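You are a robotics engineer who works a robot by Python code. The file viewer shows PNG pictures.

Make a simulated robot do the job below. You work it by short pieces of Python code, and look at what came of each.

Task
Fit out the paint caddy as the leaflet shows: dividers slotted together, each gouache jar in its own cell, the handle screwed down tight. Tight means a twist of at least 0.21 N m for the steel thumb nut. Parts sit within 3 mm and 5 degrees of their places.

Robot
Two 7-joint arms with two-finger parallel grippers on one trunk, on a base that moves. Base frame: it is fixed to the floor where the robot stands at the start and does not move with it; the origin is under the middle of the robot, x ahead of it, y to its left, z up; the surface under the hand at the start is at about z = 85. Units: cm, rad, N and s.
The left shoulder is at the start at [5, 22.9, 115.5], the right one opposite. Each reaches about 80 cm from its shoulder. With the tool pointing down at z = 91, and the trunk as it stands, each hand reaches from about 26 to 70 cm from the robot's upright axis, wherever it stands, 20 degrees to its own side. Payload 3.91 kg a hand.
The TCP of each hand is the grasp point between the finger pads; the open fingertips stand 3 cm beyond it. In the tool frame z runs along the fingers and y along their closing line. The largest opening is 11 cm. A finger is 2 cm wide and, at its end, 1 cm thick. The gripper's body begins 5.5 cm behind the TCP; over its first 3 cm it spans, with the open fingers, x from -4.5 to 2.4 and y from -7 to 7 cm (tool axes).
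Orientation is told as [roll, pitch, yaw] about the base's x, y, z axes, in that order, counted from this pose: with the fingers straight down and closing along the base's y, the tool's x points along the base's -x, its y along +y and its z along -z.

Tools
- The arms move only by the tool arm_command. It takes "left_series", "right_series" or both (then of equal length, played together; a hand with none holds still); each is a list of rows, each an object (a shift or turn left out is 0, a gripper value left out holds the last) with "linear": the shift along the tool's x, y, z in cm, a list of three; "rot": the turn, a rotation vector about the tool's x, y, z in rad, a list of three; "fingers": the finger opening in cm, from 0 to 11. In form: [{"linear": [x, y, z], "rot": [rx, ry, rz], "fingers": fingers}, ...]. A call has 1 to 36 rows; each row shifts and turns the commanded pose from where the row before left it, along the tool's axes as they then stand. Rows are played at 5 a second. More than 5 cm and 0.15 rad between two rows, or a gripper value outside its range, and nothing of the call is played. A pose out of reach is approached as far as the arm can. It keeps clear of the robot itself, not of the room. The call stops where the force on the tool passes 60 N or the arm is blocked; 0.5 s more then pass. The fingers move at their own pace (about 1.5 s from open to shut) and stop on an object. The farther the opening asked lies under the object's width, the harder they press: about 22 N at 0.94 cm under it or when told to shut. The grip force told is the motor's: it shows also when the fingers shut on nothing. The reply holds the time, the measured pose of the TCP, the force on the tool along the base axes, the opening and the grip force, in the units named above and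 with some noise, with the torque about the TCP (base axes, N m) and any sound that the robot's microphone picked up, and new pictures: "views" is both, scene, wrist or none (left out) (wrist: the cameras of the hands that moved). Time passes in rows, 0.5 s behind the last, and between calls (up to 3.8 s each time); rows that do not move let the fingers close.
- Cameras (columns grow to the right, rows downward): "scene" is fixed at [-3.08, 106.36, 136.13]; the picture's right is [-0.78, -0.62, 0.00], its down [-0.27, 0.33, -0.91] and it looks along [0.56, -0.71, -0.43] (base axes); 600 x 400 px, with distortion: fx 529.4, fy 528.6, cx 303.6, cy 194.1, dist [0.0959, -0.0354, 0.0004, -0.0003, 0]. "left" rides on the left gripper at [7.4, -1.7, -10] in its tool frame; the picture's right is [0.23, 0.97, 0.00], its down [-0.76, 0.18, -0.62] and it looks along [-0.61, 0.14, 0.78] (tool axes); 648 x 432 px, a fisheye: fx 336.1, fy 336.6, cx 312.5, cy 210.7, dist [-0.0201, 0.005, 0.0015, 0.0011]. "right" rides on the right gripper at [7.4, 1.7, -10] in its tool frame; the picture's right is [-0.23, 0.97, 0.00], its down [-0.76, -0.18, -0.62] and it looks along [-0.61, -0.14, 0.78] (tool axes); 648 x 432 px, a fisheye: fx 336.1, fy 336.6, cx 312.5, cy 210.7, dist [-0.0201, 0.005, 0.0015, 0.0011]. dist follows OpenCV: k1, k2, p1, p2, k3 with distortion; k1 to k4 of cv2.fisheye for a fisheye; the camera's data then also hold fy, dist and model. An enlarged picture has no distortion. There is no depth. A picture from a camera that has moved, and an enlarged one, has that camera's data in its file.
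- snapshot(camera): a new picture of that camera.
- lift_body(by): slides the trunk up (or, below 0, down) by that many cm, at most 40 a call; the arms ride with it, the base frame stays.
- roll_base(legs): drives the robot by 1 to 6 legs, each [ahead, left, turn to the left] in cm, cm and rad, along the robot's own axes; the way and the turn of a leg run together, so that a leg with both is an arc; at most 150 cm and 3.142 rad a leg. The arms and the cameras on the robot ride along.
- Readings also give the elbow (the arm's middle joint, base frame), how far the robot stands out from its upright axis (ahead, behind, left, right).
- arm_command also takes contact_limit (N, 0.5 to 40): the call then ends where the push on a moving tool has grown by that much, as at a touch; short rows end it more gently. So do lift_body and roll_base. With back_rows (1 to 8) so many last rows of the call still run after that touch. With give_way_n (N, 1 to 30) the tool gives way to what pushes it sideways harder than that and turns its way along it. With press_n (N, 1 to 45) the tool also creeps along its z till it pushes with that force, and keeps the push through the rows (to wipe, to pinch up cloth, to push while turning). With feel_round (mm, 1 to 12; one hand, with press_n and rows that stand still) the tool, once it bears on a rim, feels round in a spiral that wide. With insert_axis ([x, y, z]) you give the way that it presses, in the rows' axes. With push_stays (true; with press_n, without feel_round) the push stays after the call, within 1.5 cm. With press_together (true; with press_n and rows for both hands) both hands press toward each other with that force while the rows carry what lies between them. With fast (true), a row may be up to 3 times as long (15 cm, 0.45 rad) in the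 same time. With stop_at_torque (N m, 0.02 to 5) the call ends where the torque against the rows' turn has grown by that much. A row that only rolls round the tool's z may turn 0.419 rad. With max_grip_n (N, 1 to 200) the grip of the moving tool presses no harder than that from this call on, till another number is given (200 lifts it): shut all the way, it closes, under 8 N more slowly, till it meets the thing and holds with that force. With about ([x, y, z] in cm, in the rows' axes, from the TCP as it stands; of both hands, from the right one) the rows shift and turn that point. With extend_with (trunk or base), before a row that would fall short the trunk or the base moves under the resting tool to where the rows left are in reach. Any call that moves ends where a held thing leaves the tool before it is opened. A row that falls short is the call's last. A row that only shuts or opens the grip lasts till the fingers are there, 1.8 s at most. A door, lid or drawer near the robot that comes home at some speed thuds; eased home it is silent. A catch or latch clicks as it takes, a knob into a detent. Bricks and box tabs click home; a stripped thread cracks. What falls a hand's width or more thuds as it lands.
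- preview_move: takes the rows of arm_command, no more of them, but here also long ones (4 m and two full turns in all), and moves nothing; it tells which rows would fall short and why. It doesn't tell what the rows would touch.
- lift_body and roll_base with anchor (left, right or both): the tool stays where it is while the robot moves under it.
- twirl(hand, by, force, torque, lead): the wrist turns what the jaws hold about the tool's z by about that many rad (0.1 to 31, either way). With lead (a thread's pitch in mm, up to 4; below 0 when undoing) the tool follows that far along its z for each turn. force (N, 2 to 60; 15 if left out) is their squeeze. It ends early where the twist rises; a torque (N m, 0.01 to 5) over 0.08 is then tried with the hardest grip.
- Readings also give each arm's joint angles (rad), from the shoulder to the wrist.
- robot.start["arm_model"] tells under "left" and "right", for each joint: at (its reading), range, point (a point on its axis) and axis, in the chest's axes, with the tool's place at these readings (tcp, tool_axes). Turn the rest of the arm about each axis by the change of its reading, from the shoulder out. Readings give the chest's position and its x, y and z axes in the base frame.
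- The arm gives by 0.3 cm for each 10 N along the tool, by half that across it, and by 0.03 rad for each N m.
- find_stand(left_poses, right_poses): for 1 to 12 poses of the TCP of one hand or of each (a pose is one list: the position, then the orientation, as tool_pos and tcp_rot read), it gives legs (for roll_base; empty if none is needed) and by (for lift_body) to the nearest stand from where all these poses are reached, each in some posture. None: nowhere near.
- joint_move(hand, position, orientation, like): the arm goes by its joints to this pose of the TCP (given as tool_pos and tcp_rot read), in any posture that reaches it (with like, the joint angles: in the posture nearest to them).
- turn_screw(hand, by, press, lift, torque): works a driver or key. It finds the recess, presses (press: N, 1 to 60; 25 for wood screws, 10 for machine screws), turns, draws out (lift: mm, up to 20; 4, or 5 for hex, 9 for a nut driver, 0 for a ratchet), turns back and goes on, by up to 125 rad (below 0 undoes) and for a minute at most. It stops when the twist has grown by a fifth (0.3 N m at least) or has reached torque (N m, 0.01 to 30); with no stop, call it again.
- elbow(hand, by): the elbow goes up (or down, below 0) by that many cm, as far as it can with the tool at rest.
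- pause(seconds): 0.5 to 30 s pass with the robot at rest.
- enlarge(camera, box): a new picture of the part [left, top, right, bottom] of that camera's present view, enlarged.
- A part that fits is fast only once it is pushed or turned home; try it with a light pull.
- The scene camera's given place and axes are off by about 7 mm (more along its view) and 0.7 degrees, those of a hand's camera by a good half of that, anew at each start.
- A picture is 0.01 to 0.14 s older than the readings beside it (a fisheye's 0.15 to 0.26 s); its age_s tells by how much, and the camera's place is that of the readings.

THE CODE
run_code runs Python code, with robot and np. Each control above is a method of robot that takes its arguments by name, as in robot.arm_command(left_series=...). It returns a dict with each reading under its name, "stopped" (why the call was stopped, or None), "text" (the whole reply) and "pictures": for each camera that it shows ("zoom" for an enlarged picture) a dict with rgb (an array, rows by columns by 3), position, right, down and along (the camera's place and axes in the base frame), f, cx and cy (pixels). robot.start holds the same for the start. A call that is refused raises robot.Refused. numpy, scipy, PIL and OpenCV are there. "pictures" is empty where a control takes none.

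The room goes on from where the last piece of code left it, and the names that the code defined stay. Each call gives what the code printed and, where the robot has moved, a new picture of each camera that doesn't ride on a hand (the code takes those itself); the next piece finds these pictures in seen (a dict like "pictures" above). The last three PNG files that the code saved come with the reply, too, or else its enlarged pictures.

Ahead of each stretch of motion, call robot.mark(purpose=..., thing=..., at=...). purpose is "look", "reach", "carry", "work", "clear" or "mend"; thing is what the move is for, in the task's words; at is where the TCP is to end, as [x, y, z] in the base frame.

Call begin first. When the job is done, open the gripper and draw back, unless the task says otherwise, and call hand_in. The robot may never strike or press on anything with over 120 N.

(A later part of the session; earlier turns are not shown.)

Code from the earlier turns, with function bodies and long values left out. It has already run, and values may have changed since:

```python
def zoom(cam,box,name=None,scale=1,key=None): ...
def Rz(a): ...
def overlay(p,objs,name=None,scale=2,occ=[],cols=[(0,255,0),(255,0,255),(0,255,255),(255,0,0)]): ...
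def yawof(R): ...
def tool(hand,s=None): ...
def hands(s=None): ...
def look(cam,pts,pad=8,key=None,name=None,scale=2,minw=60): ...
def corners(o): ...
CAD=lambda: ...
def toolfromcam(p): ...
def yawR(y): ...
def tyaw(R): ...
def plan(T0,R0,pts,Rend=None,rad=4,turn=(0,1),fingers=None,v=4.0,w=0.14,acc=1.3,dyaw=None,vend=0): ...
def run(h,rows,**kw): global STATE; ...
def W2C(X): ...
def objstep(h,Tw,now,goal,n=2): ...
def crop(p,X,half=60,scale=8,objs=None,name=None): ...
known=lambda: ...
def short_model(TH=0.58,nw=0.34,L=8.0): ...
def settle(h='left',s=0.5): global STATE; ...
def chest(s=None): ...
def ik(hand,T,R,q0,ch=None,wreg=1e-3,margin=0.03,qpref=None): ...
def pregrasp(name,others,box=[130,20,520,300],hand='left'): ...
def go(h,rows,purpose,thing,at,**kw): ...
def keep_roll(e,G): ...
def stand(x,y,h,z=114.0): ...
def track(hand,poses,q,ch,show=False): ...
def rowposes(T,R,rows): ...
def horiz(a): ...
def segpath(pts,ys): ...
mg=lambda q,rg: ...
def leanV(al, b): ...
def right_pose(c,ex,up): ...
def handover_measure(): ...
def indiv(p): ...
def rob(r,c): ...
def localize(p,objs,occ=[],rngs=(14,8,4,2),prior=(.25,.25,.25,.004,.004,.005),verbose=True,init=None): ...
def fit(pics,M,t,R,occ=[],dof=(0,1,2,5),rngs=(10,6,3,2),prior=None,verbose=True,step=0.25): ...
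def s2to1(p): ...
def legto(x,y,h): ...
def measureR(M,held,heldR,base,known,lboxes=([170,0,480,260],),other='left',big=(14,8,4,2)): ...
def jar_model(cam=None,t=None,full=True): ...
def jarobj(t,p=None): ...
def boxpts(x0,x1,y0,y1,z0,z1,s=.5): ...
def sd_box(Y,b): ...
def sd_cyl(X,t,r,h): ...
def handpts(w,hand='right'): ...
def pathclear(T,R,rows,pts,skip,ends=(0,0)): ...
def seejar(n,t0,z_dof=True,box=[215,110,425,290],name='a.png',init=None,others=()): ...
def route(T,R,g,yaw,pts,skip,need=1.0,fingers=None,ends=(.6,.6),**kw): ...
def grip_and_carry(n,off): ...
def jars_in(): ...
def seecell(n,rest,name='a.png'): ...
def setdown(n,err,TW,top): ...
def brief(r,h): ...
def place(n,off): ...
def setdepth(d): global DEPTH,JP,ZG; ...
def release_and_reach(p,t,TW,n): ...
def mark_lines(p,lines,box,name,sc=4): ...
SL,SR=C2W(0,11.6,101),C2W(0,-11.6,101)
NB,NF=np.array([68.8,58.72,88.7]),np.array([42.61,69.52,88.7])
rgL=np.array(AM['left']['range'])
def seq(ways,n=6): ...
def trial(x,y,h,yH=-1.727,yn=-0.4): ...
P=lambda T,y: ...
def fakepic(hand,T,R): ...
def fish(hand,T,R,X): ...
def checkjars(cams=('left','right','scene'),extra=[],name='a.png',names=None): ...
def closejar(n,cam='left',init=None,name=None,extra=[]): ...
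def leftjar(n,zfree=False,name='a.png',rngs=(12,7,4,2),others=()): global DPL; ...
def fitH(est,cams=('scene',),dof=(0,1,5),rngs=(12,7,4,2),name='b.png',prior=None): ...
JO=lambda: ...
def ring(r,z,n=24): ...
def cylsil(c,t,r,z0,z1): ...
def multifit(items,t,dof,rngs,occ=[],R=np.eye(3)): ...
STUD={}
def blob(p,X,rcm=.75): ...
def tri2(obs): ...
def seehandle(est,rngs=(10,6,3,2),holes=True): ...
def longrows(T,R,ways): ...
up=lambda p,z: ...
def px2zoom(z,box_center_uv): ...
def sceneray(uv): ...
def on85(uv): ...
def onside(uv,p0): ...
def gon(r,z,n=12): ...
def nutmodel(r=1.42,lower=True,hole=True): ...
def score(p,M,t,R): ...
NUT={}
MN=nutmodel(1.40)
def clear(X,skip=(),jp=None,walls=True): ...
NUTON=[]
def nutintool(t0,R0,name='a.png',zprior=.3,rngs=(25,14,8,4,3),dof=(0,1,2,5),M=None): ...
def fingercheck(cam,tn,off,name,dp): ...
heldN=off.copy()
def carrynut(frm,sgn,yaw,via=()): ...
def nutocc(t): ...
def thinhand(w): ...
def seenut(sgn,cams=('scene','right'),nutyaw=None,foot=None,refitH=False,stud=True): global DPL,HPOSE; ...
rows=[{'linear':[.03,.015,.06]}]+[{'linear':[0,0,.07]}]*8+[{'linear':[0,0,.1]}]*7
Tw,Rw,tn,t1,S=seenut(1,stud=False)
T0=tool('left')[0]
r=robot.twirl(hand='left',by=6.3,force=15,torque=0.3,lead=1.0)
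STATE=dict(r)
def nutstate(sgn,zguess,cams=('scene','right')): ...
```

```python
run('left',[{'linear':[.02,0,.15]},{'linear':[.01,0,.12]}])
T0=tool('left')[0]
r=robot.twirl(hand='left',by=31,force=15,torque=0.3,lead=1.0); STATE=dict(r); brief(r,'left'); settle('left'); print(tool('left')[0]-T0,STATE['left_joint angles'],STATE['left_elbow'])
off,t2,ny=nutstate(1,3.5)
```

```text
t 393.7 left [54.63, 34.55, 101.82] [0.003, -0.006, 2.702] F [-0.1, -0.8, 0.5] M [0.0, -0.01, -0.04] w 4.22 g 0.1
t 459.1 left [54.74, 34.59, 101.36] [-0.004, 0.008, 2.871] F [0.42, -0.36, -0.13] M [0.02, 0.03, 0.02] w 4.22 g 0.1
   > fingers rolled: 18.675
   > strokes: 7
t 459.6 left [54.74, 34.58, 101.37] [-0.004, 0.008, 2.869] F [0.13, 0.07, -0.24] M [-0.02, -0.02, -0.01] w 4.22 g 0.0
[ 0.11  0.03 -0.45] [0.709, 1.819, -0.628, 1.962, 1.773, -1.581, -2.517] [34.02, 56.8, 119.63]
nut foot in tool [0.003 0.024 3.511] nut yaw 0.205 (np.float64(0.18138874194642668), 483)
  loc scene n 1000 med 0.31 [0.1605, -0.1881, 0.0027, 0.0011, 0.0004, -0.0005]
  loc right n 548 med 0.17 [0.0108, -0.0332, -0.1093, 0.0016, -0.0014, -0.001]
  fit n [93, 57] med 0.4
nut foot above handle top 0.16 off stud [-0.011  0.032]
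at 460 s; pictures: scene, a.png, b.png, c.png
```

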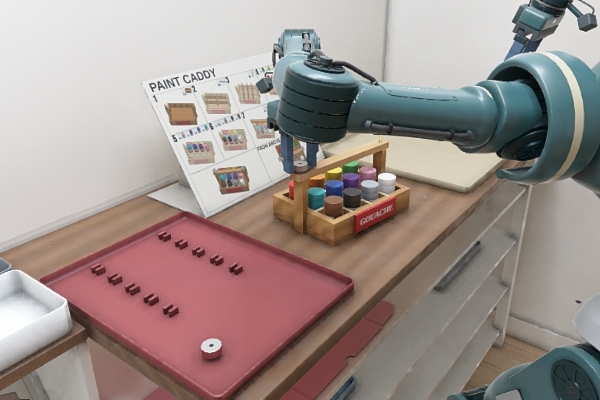

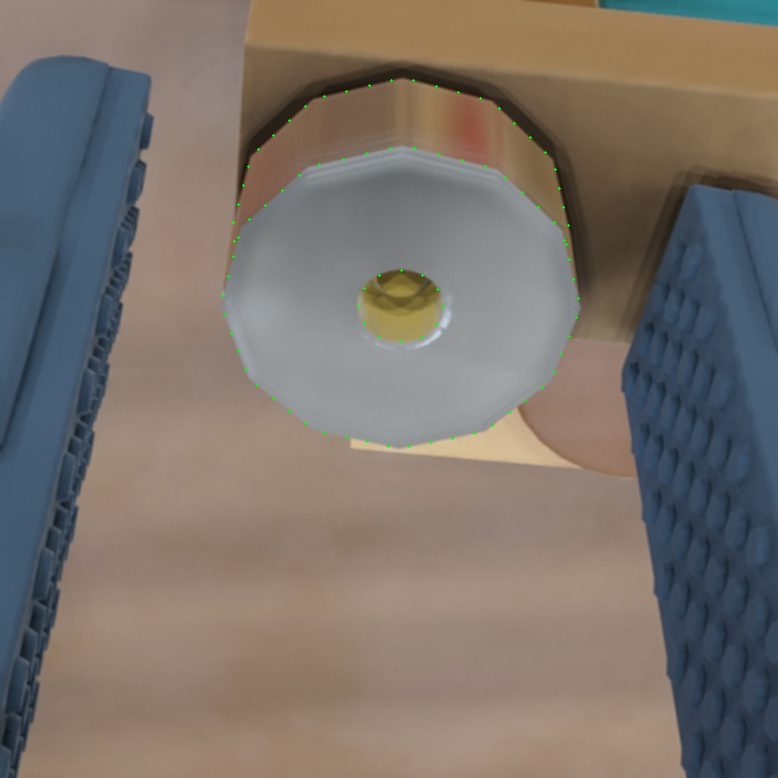

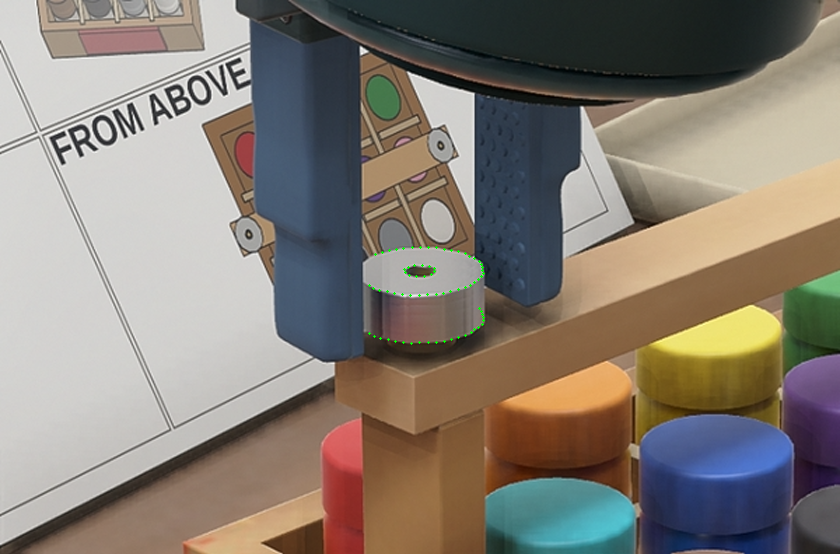

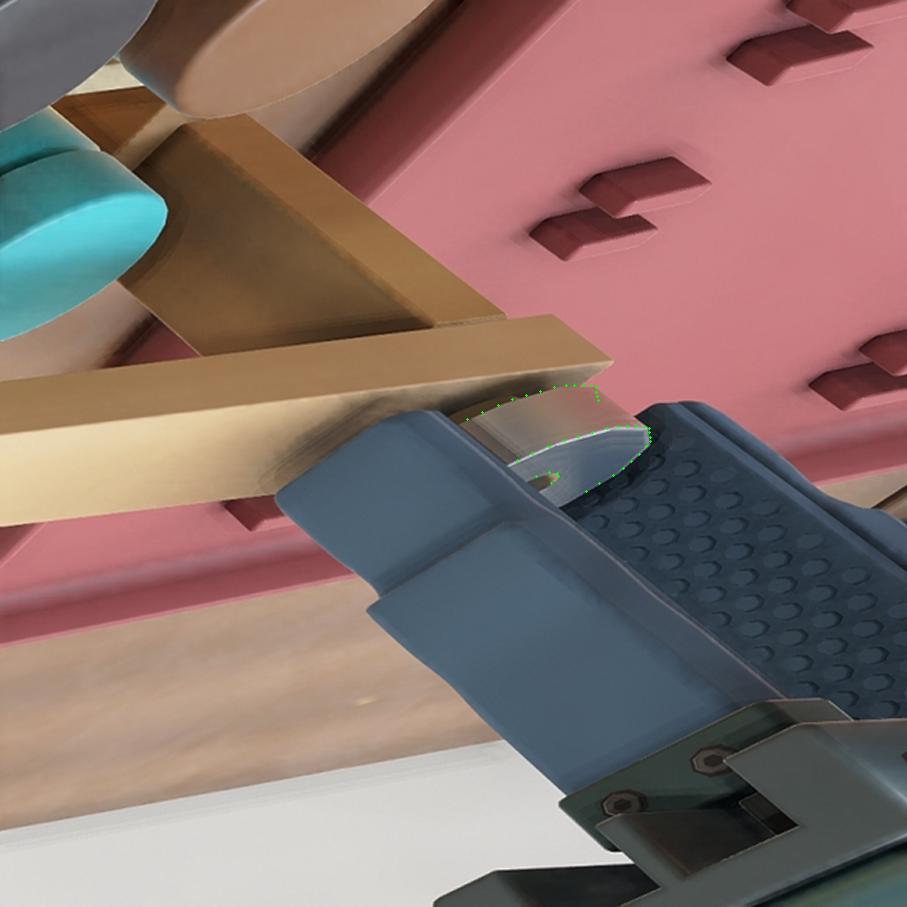

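```python
print(r['stopped'],[k for k in r if not k.startswith(('left_','right_'))])
T0=tool('left')[0]
r=robot.twirl(hand='left',by=15,force=15,torque=0.3,lead=1.0); STATE=dict(r); brief(r,'left'); print('stopped:',r['stopped']); settle('left'); print(tool('left')[0]-T0,STATE['left_joint angles'],STATE['left_elbow'])
off,t2,ny=nutstate(1,3.5)
```

```text
None ['stopped', 'text', 'time', 'trunk travel left (down, up)', 'robot x, y, heading', 'stands out', 'chest position', 'chest axes', 'fingers rolled', 'strokes', 'pictures']
t 503.1 left [54.72, 34.66, 101.37] [0.008, 0.001, -1.287] F [-0.11, -0.03, -0.21] M [0.05, -0.01, 0.0] w 4.22 g 0.1
   > fingers rolled: 7.278
   > strokes: 5
   > stopped: the twist at the wrist rose to the torque asked for
stopped: the twist at the wrist rose to the torque asked for
t 503.6 left [54.73, 34.66, 101.37] [0.008, 0.001, -1.287] F [0.26, -0.4, 0.24] M [-0.02, 0.0, -0.01] w 4.22 g 0.1
[-0.01  0.08  0.  ] [0.599, 1.861, -0.56, 1.962, 1.805, -1.531, -0.4] [34.03, 56.78, 120.94]
nut foot in tool [0.042 0.004 3.484] nut yaw 0.148 (np.float64(0.19229375579240385), 488)
  loc scene n 998 med 0.3 [0.1529, -0.188, 0.0034, 0.001, 0.0004, -0.0005]
  loc right n 546 med 0.16 [0.0019, -0.0381, -0.0824, 0.0016, -0.0008, -0.0014]
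  fit n [111, 80] med 0.44
nut foot above handle top 0.111 off stud [-0.012  0.041]
at 504 s; pictures: scene, a.png, b.png, c.png
```

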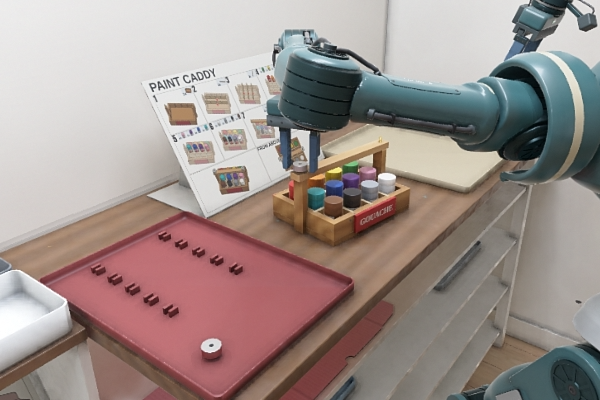

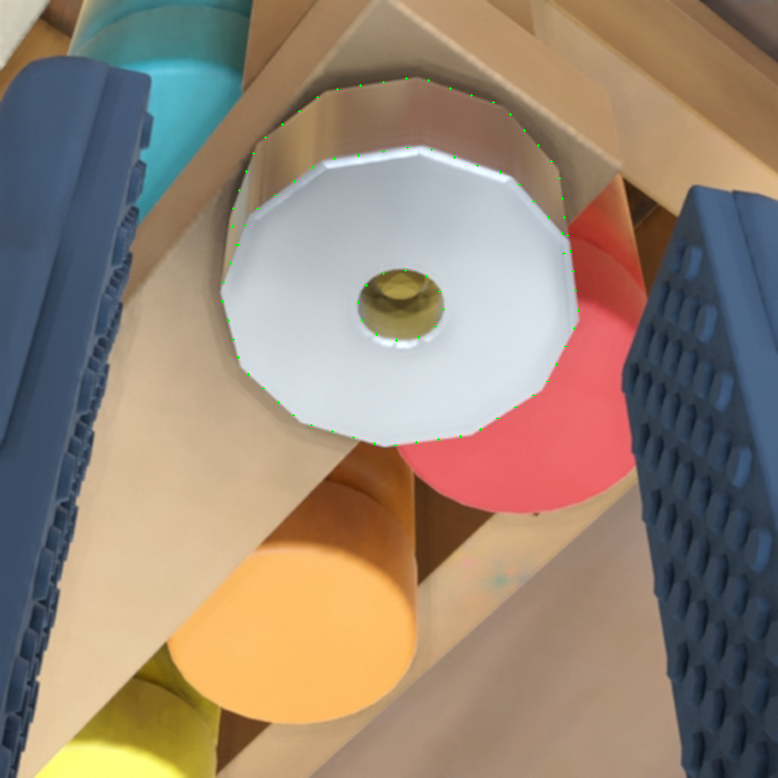

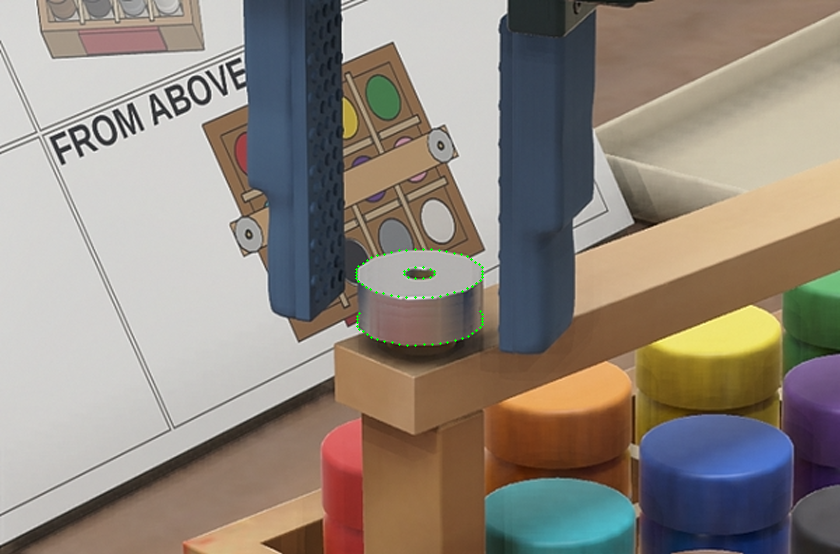

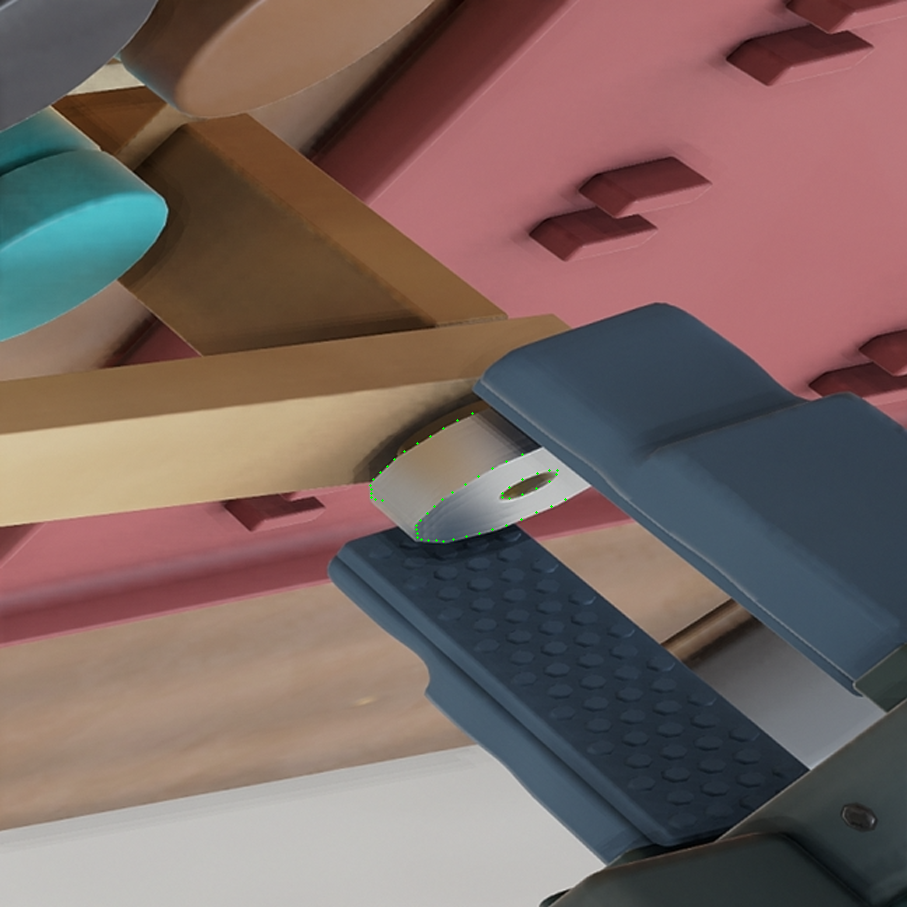

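```python
NUTON.append(1); FOOT={1:t2[2]}
T,R=tool('left'); T=t2-R@off
g=np.r_[NUT['F'][0][:2],90.6]
rows=plan(T,R,[up(T,104.3),np.r_[T[:2]*.7+g[:2]*.3,103.5],up(g,95),g],yawR(-.603),rad=[2,8,4],turn=(.15,.8))
c=pathclear(T,R,rows,handpts(4.2),(),(.15,0)); print(len(rows),c); assert c>.5
ps_=rowposes(*tool('left'),rows); Te,Re=ps_[-1]
extra=longrows(Te,Re,[(NF,-.603),(up(NF,94),-.603),(np.array([46,40,104.]),-.603),(up(SR,104.5),-.603),(SR,-.603)])
print(robot.preview_move(left_series=rows+extra)['text'])
go('left',rows,'reach','thumb nut',g); settle('left'); print(STATE['left_joint angles'])
off,dy=nutintool(*NUT['F'])
look('scene',[STUD[1]+[0,0,2]],minw=50,name='b.png',scale=1.5);
```

```text
14 0.7739592607545125
every row is in reach
t 506.9 left [42.52, 69.22, 90.77] [0.001, -0.004, -0.603] F [-0.4, -0.1, 0.0] M [0.03, -0.01, 0.02] w 4.22 g 0.1
t 507.4 left [42.56, 69.18, 90.74] [0.001, -0.002, -0.603] F [-0.09, -0.19, 0.14] M [0.0, -0.01, 0.04] w 4.22 g 0.0
[1.126, 2.388, -1.735, 1.588, 1.92, -1.108, -0.852]
  fit n [418] med 0.11
nut foot in tool [-0.075  0.213  5.314] yaw diff -0.003 tool [42.664 69.57  90.729] nut [42.851 69.699 85.415]
at 507 s; pictures: scene, a.png, b.png
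```

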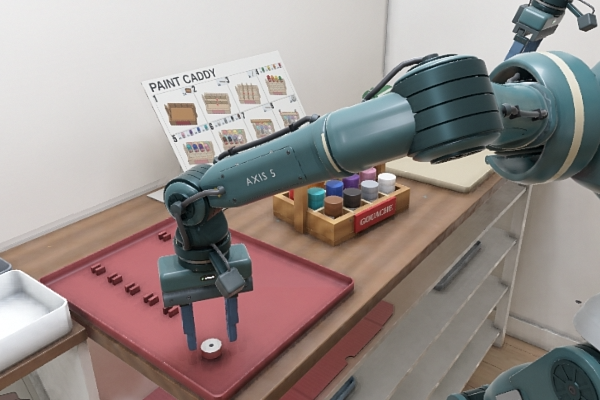

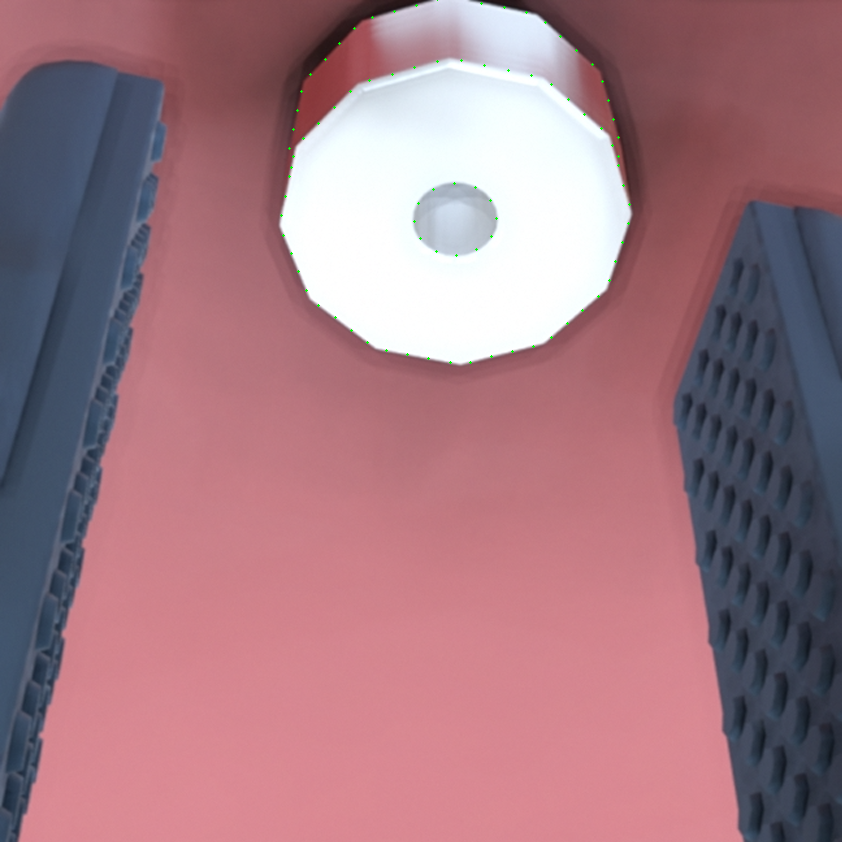

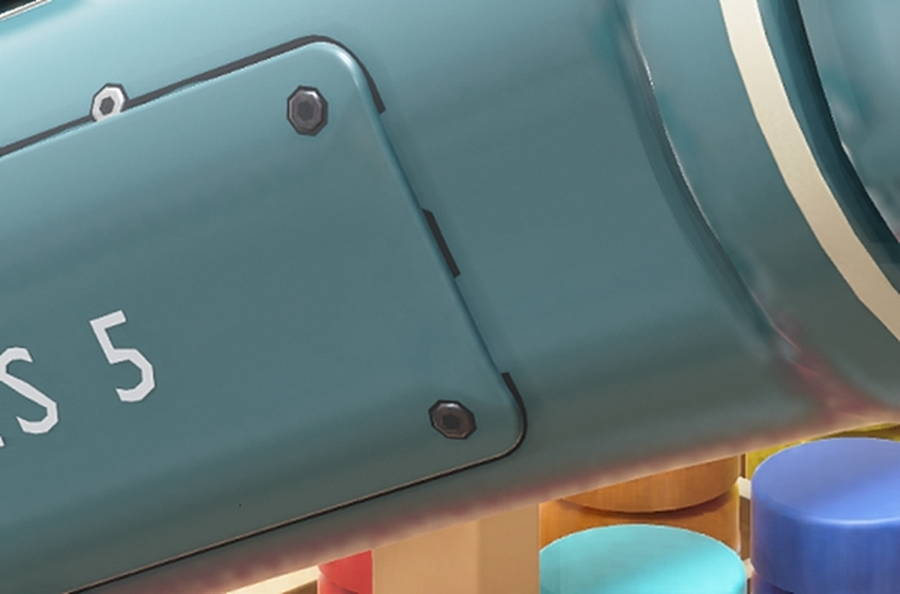

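```python
d=off-[0,0,3.40]
rows=[{'linear':[0.0,d[1]*.85,.45],'fingers':3.7}]+[{'linear':[0,0,(d[2]-.45)*k]} for k in (.35,.35,.2,.1)]
r=go('left',rows,'reach','thumb nut',np.r_[NUT['F'][0][:2],88.6],contact_limit=3); assert not r['stopped']; settle('left')
def nutnow(name=None,z=3.42):
    a=zoom('left',[240,130,380,270]); Ta,Ra=toolfromcam(a); return nutintool(Ta+Ra@[0,0,z],Rz(tyaw(Ra)),name=name)
off,dy=nutnow()
if np.abs(off[:2]).max()>.05:
    run('left',[{'linear':[float(off[0]*.7),float(off[1]*.7),0],'fingers':3.3}]); settle('left'); off,dy=nutnow()
assert abs(off[0])<.07 and abs(off[1])<.12
run('left',[{'fingers':0.0}]); settle('left')
off,dy=nutnow('a.png')
```

```text
t 508.7 left [42.79, 69.43, 88.82] [0.0, -0.002, -0.603] F [-0.4, 0.1, 0.9] M [-0.01, 0.01, -0.04] w 3.76 g 0.0
t 509.2 left [42.8, 69.43, 88.82] [0.001, -0.002, -0.603] F [0.05, -0.23, 0.19] M [-0.02, -0.02, 0.01] w 3.76 g 0.1
  fit n [489] med 0.1
nut foot in tool [0.004 0.035 3.393] yaw diff -0.002 tool [42.748 69.434 88.703] nut [42.774 69.459 85.31 ]
t 509.8 left [42.8, 69.43, 88.83] [0.001, -0.002, -0.603] F [0.13, 0.22, 0.04] M [-0.05, 0.03, -0.04] w 2.72 g 21.9
t 510.3 left [42.8, 69.43, 88.83] [0.001, -0.002, -0.603] F [0.17, -0.09, 0.15] M [0.03, 0.01, -0.01] w 2.72 g 21.9
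  fit n [439] med 0.11
nut foot in tool [0.    0.01  3.402] yaw diff -0.003 tool [42.749 69.445 88.713] nut [42.763 69.447 85.312]
at 510 s; pictures: scene, a.png
```

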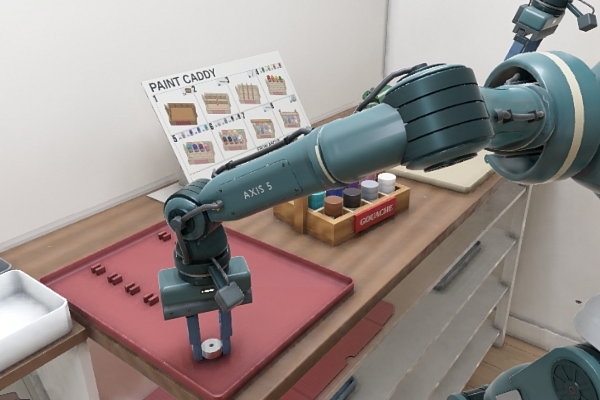

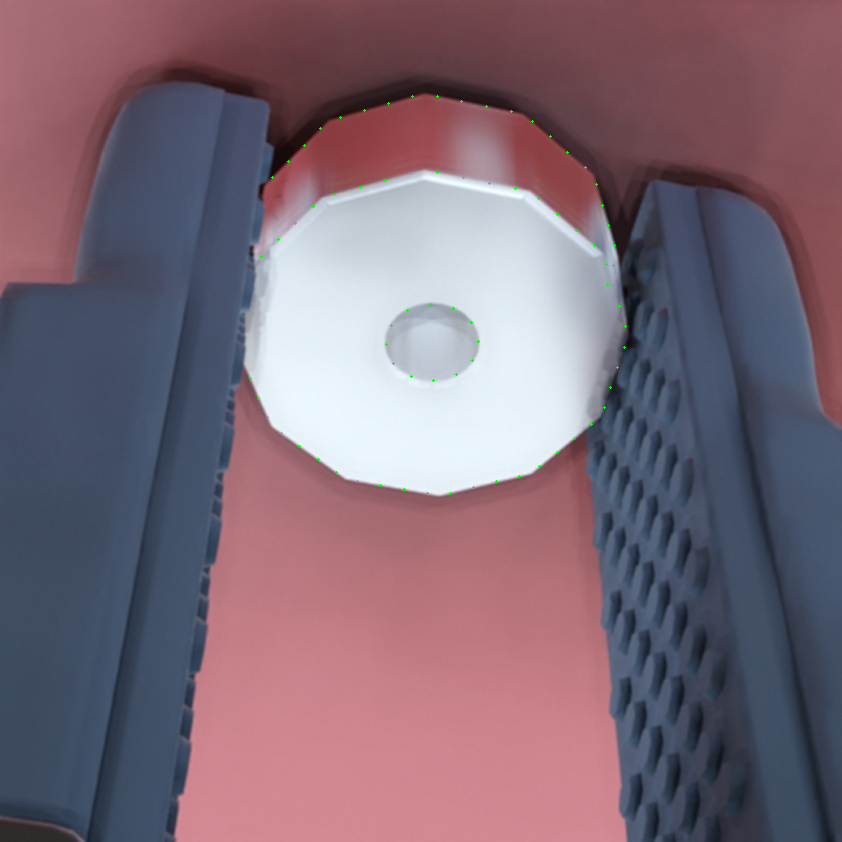

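```python
heldN=off.copy()
rows,g,c=carrynut(NUT['F'][0],-1,-.603,via=[np.array([46.5,40,103.5])])
assert c>.9
w_,qs,el=track('left',rowposes(*tool('left'),rows)[::2],np.array(STATE['left_joint angles']),chest()); print(w_,np.minimum(qs-rgL[:,0],rgL[:,1]-qs).min(1).round(2))
go('left',rows,'carry','thumb nut',g); settle('left'); print(STATE['left_joint angles'],STATE['left_elbow'])
off,dy=nutnow()
Tw,Rw,tn,t1,S=seenut(-1,refitH=True)
```

```text
20 1.5329825560000674
2.738610548090538e-05 [0.2  0.15 0.1  0.11 0.18 0.31 0.32 0.36 0.18 0.09]
t 514.7 left [51.25, 11.98, 103.27] [0.0, -0.004, -0.601] F [0.8, 0.6, -0.2] M [0.02, 0.01, 0.0] w 2.72 g 22.1
t 515.2 left [51.23, 12.0, 103.27] [0.001, -0.003, -0.602] F [-0.38, 0.03, -0.55] M [-0.04, 0.01, 0.01] w 2.72 g 21.8
[-0.597, 2.347, 0.562, 1.88, 2.131, -1.232, 0.709] [42.25, 39.1, 131.01]
  fit n [429] med 0.16
nut foot in tool [-0.01   0.01   3.413] yaw diff -0.005 tool [ 51.153  12.124 103.291] nut [51.177 12.126 99.878]
  loc left n 729 med 0.23 [0.1034, -0.0157, -0.0911, -0.0037, -0.0014, 0.0006]
  fit n [311, 194, 236] med 0.21
  handle (array([ 0.059, -0.019, 11.277]), array([0.   , 0.002, 0.004]))
  loc left n 965 med 0.19 [0.1119, -0.0194, -0.0924, -0.0035, -0.001, 0.0006]
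  stud [ -0.004 -11.624  11.199] [14, 28] 0.1
  fit n [63, 60] med 0.44
  nut-stud in tool axes: left cam [-0.148  0.374 -3.613]  outside cams [-0.226  0.51  -3.493]  foot above handle 2.09 tool rpy [-0.001 -0.005 -0.599]
at 515 s; pictures: scene, b.png, c.png, a.png
```

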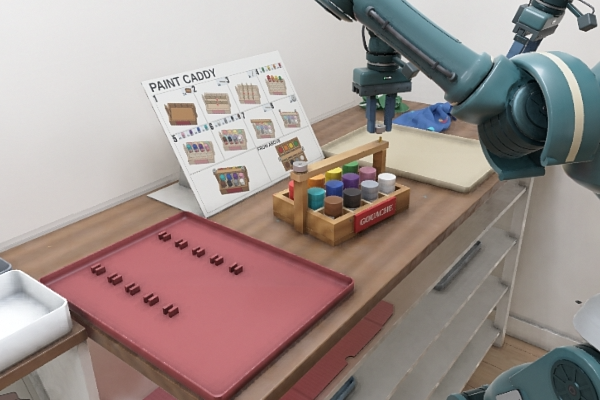

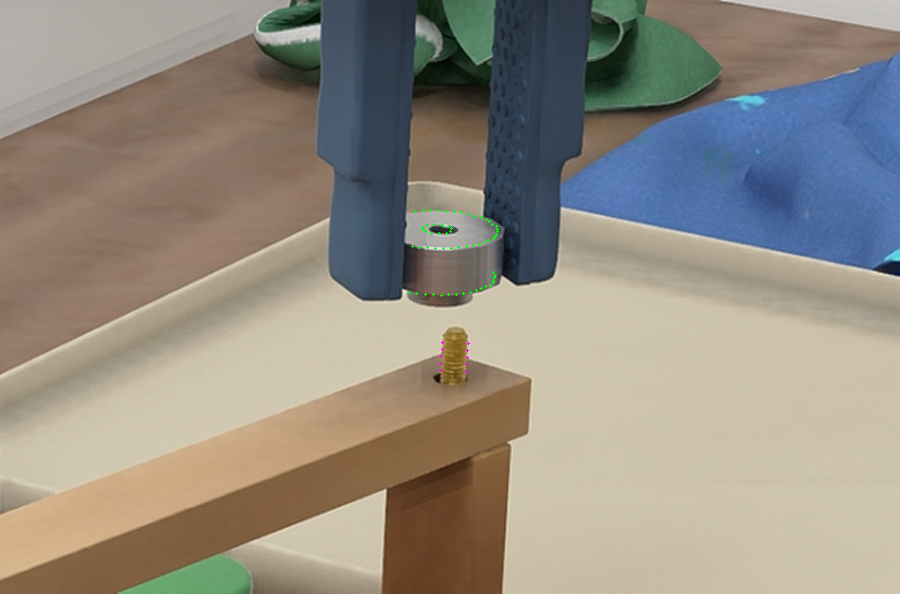

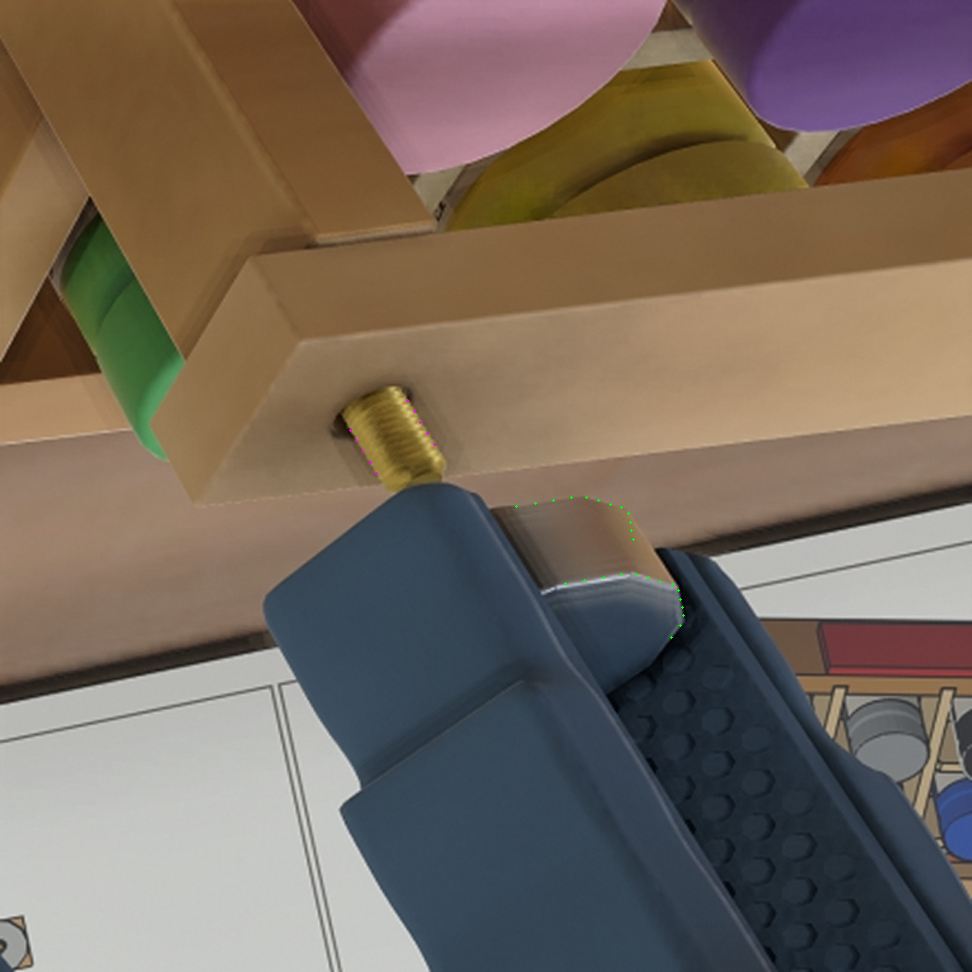

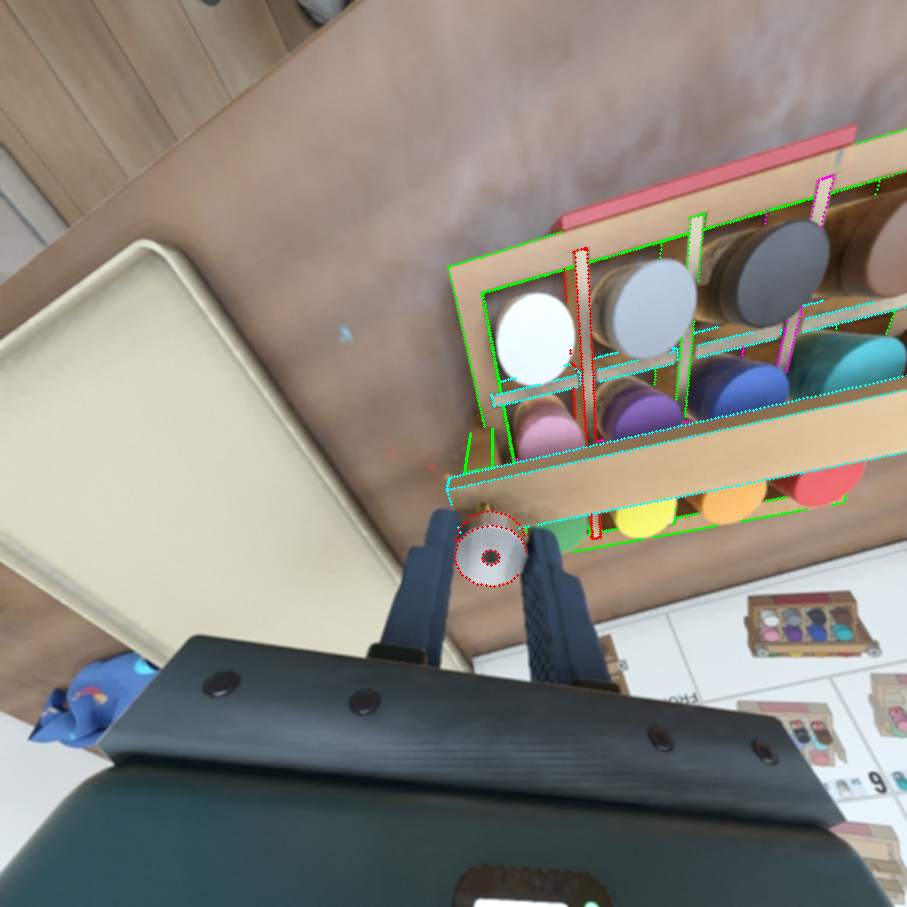

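```python
heldN=off.copy()
robot.mark(purpose='carry',thing='thumb nut',at=(STUD[-1]+[0,0,2.7+heldN[2]]).round(1).tolist())
run('left',[{'linear':[.09,-.24,.3]},{'linear':[.04,-.1,.3]}]); settle('left')
Tw,Rw,tn,t1,S=seenut(-1)
```

```text
t 516.1 left [51.09, 11.74, 102.82] [0.002, -0.003, -0.602] F [-0.9, -0.3, -0.5] M [0.01, 0.01, -0.02] w 2.72 g 22.0
t 516.6 left [51.1, 11.74, 102.8] [0.002, -0.001, -0.602] F [-0.11, 0.13, -0.52] M [0.0, 0.01, 0.01] w 2.72 g 21.6
  loc left n 929 med 0.21 [0.0288, -0.0339, -0.1412, -0.0023, -0.0004, 0.0011]
  stud [ -0.006 -11.618  11.199] [14, 12] 0.23
  fit n [65, 63] med 0.39
  nut-stud in tool axes: left cam [-0.07   0.028 -3.025]  outside cams [-0.123  0.132 -2.943]  foot above handle 1.54 tool rpy [-0.    -0.004 -0.599]
at 517 s; pictures: scene, b.png, c.png, a.png
```

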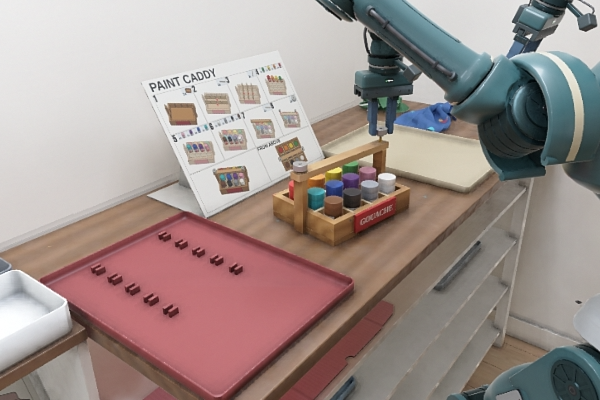

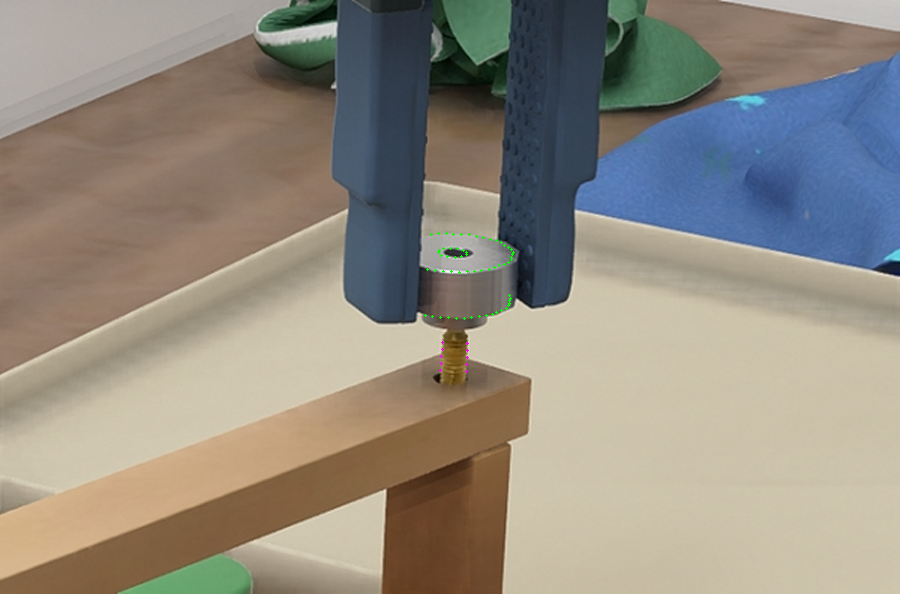

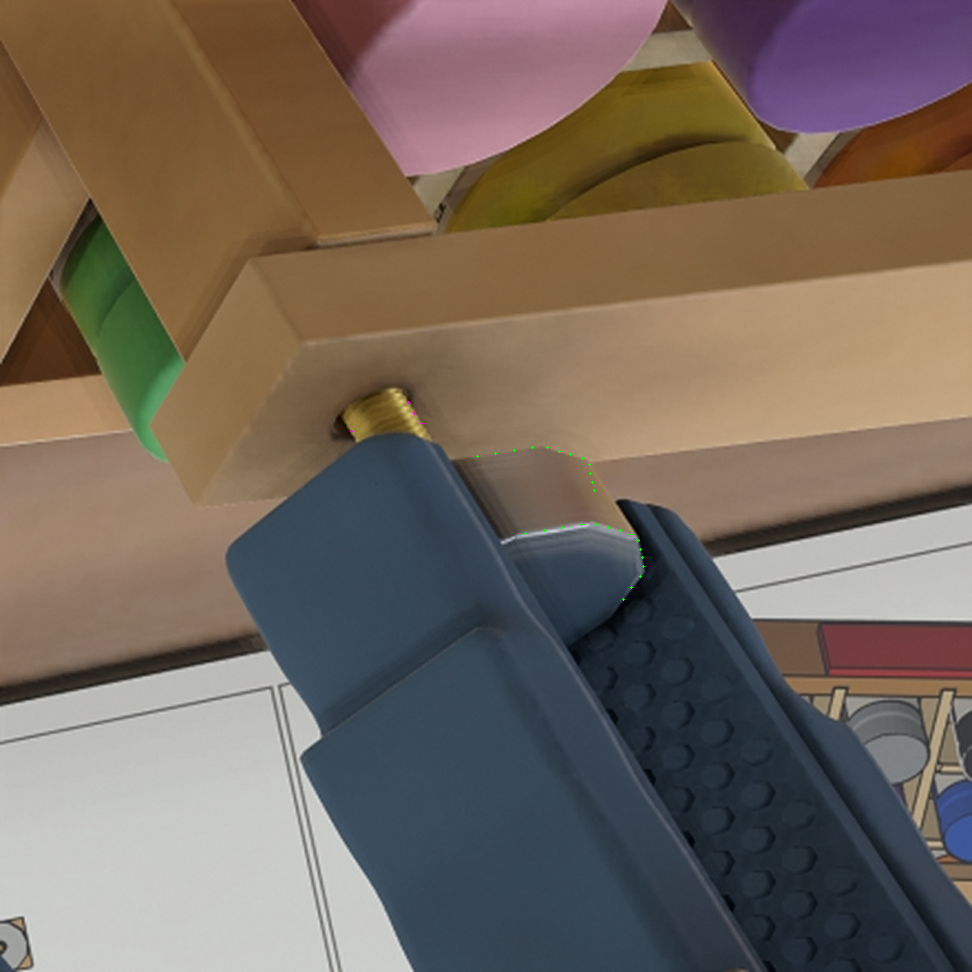

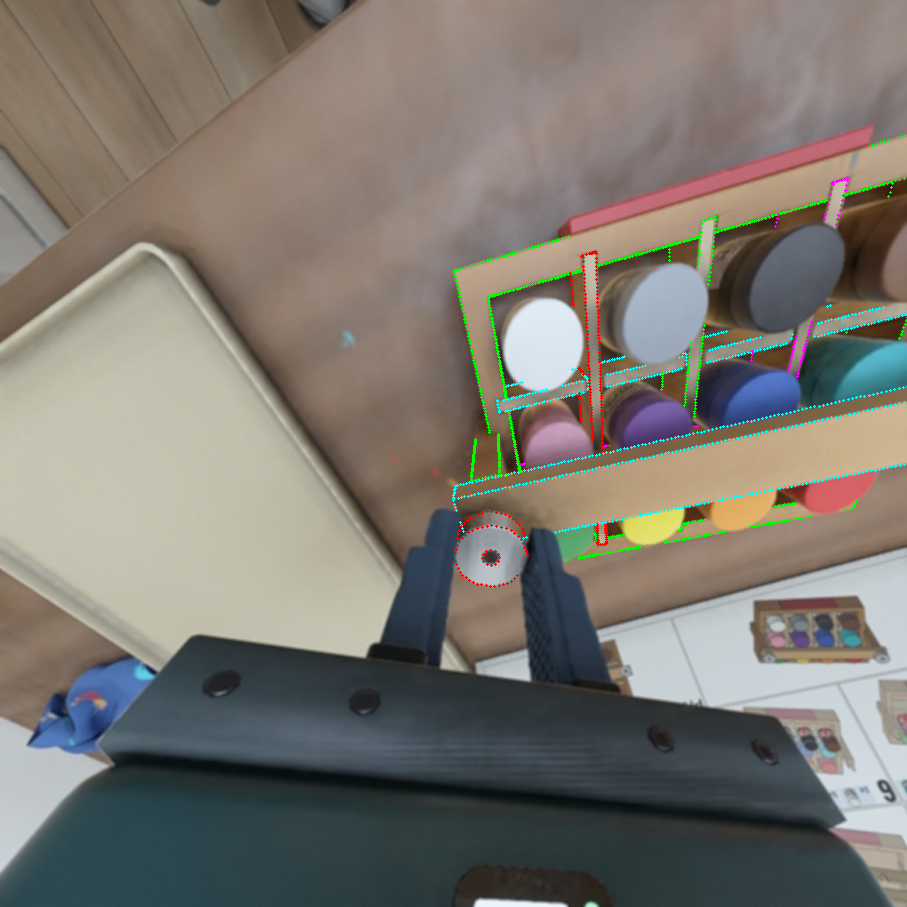

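```python
T0=tool('left')[0]
rows=[{'linear':[.055,-.015,.1]}]+[{'linear':[0,0,.07]}]*9+[{'linear':[0,0,.08]}]*7
r=go('left',rows,'carry','thumb nut',STUD[-1]+[0,0,2.0+heldN[2]],contact_limit=3); settle('left'); print(tool('left')[0]-T0)
Tw,Rw,tn,t1,S=seenut(-1,stud=False)
off,dy=nutnow('a.png')
```

```text
t 520.2 left [50.92, 11.78, 101.65] [0.002, -0.001, -0.602] F [-0.6, 0.3, -0.1] M [0.04, 0.0, 0.0] w 2.72 g 21.8
   > stopped in row 16 (left hand): the force on the tool changed by as much as was asked; the commanded pose now lies on the row's line, as far along as the tool got
t 520.7 left [50.92, 11.78, 101.65] [0.002, -0.001, -0.602] F [-1.22, 0.48, 0.68] M [0.0, 0.03, -0.04] w 2.72 g 22.2
[-0.18  0.04 -1.15]
  loc left n 854 med 0.22 [-0.006, -0.0365, -0.0255, -0.0009, -0.0019, -0.0006]
  fit n [68, 64] med 0.36
  nut-stud in tool axes: left cam [-0.01   0.019 -2.   ]  outside cams [-0.048  0.114 -1.896]  foot above handle 0.5 tool rpy [-0.001 -0.004 -0.6  ]
  fit n [432] med 0.11
nut foot in tool [0.01  0.013 3.426] yaw diff -0.008 tool [ 50.955  11.905 101.623] nut [50.958 11.914 98.197]
at 521 s; pictures: scene, b.png, c.png, a.png
```

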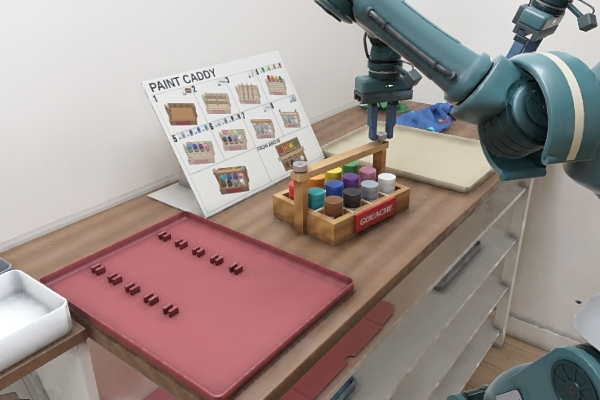

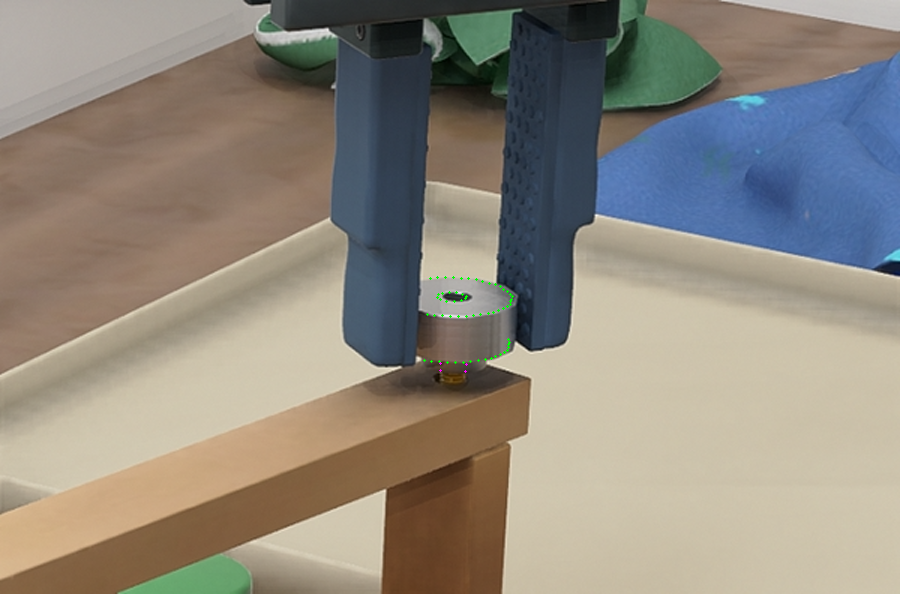

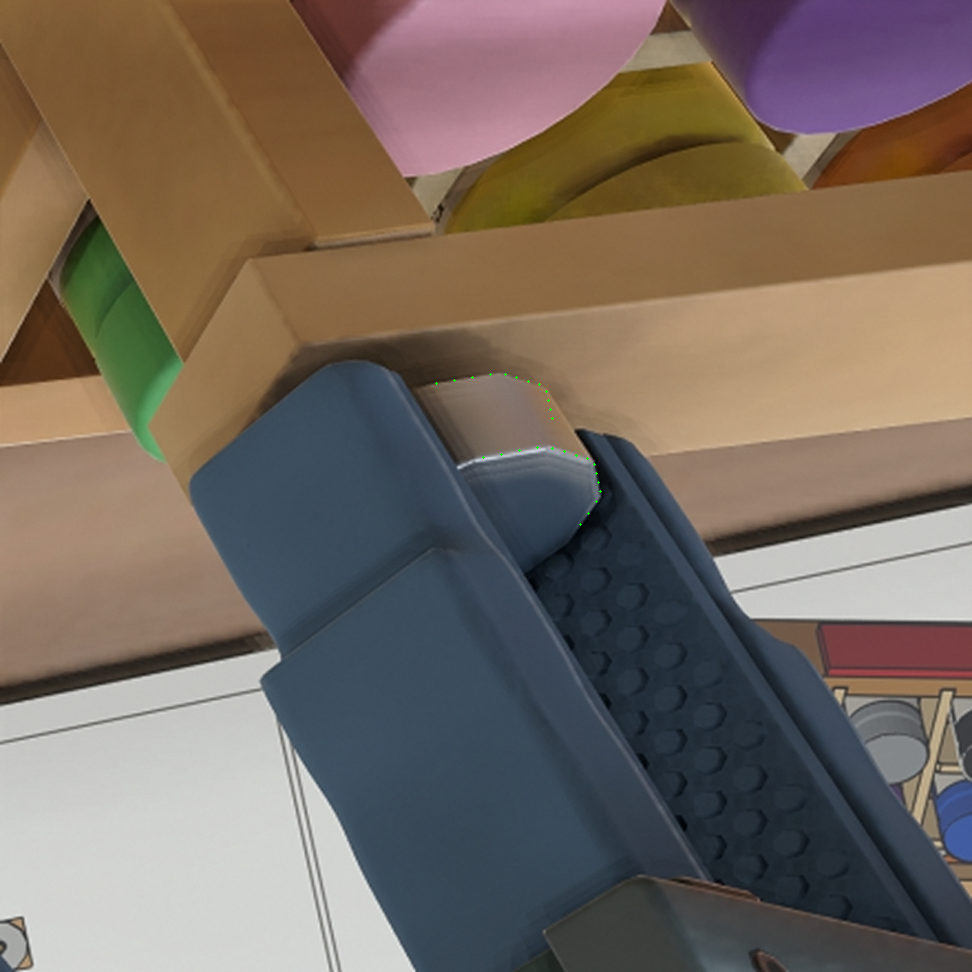

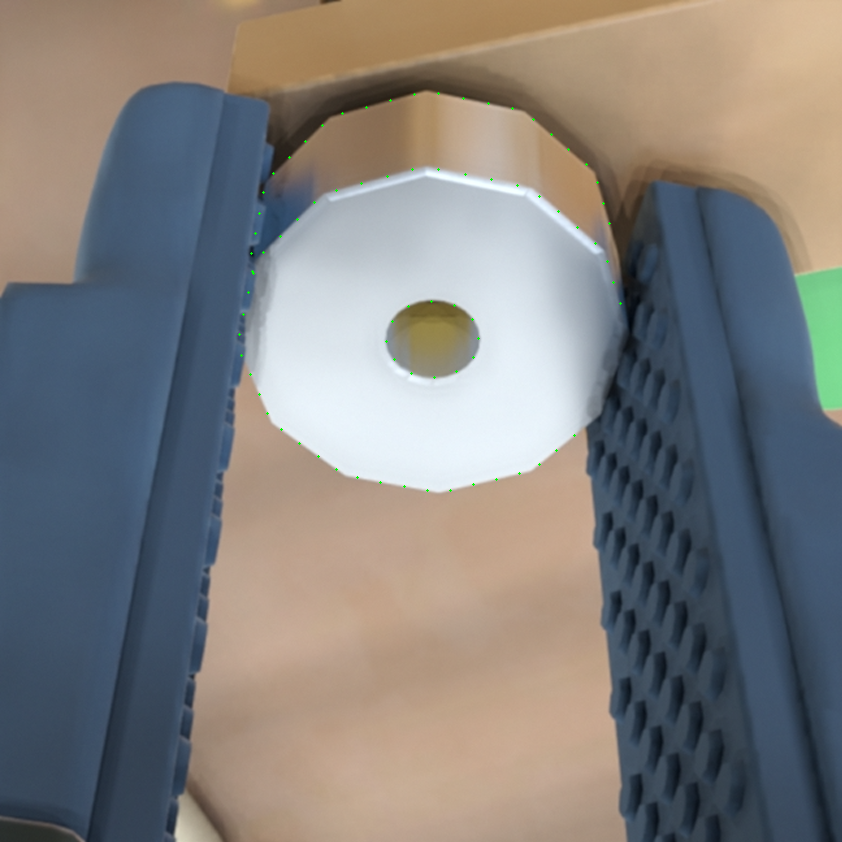

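```python
robot.mark(purpose='work',thing='thumb nut',at=(STUD[-1]+[0,0,1.5+heldN[2]]).round(1).tolist())
T0=tool('left')[0]
r=robot.twirl(hand='left',by=31,force=15,torque=0.3,lead=1.0); STATE=dict(r); brief(r,'left'); print('stopped:',r['stopped']); settle('left'); print(tool('left')[0]-T0,STATE['left_joint angles'],STATE['left_elbow'])
off,t2,ny=nutstate(-1,3.5)
```

```text
t 588.2 left [50.95, 11.75, 101.21] [-0.003, 0.004, 2.177] F [0.1, -0.09, -0.06] M [-0.01, 0.0, 0.05] w 4.24 g 0.1
   > fingers rolled: 22.34
   > strokes: 8
stopped: None
t 588.8 left [50.95, 11.75, 101.21] [-0.003, 0.004, 2.177] F [0.45, -0.02, 0.13] M [0.01, 0.02, 0.0] w 4.24 g 0.0
[ 0.03 -0.03 -0.44] [-0.801, 2.218, 0.808, 1.904, 1.951, -1.34, -2.684] [44.89, 40.49, 126.37]
nut foot in tool [0.03  0.015 3.342] nut yaw 0.085 (np.float64(0.21380262667587382), 490)
  loc scene n 833 med 0.26 [0.0497, -0.1449, 0.1196, 0.0018, 0.0003, -0.0001]
  loc right n 545 med 0.18 [-0.0293, -0.0355, -0.0937, 0.0019, -0.0012, -0.0018]
  fit n [91, 36] med 0.19
nut foot above handle top 0.13 off stud [0.006 0.001]
at 589 s; pictures: scene, a.png, b.png, c.png
```

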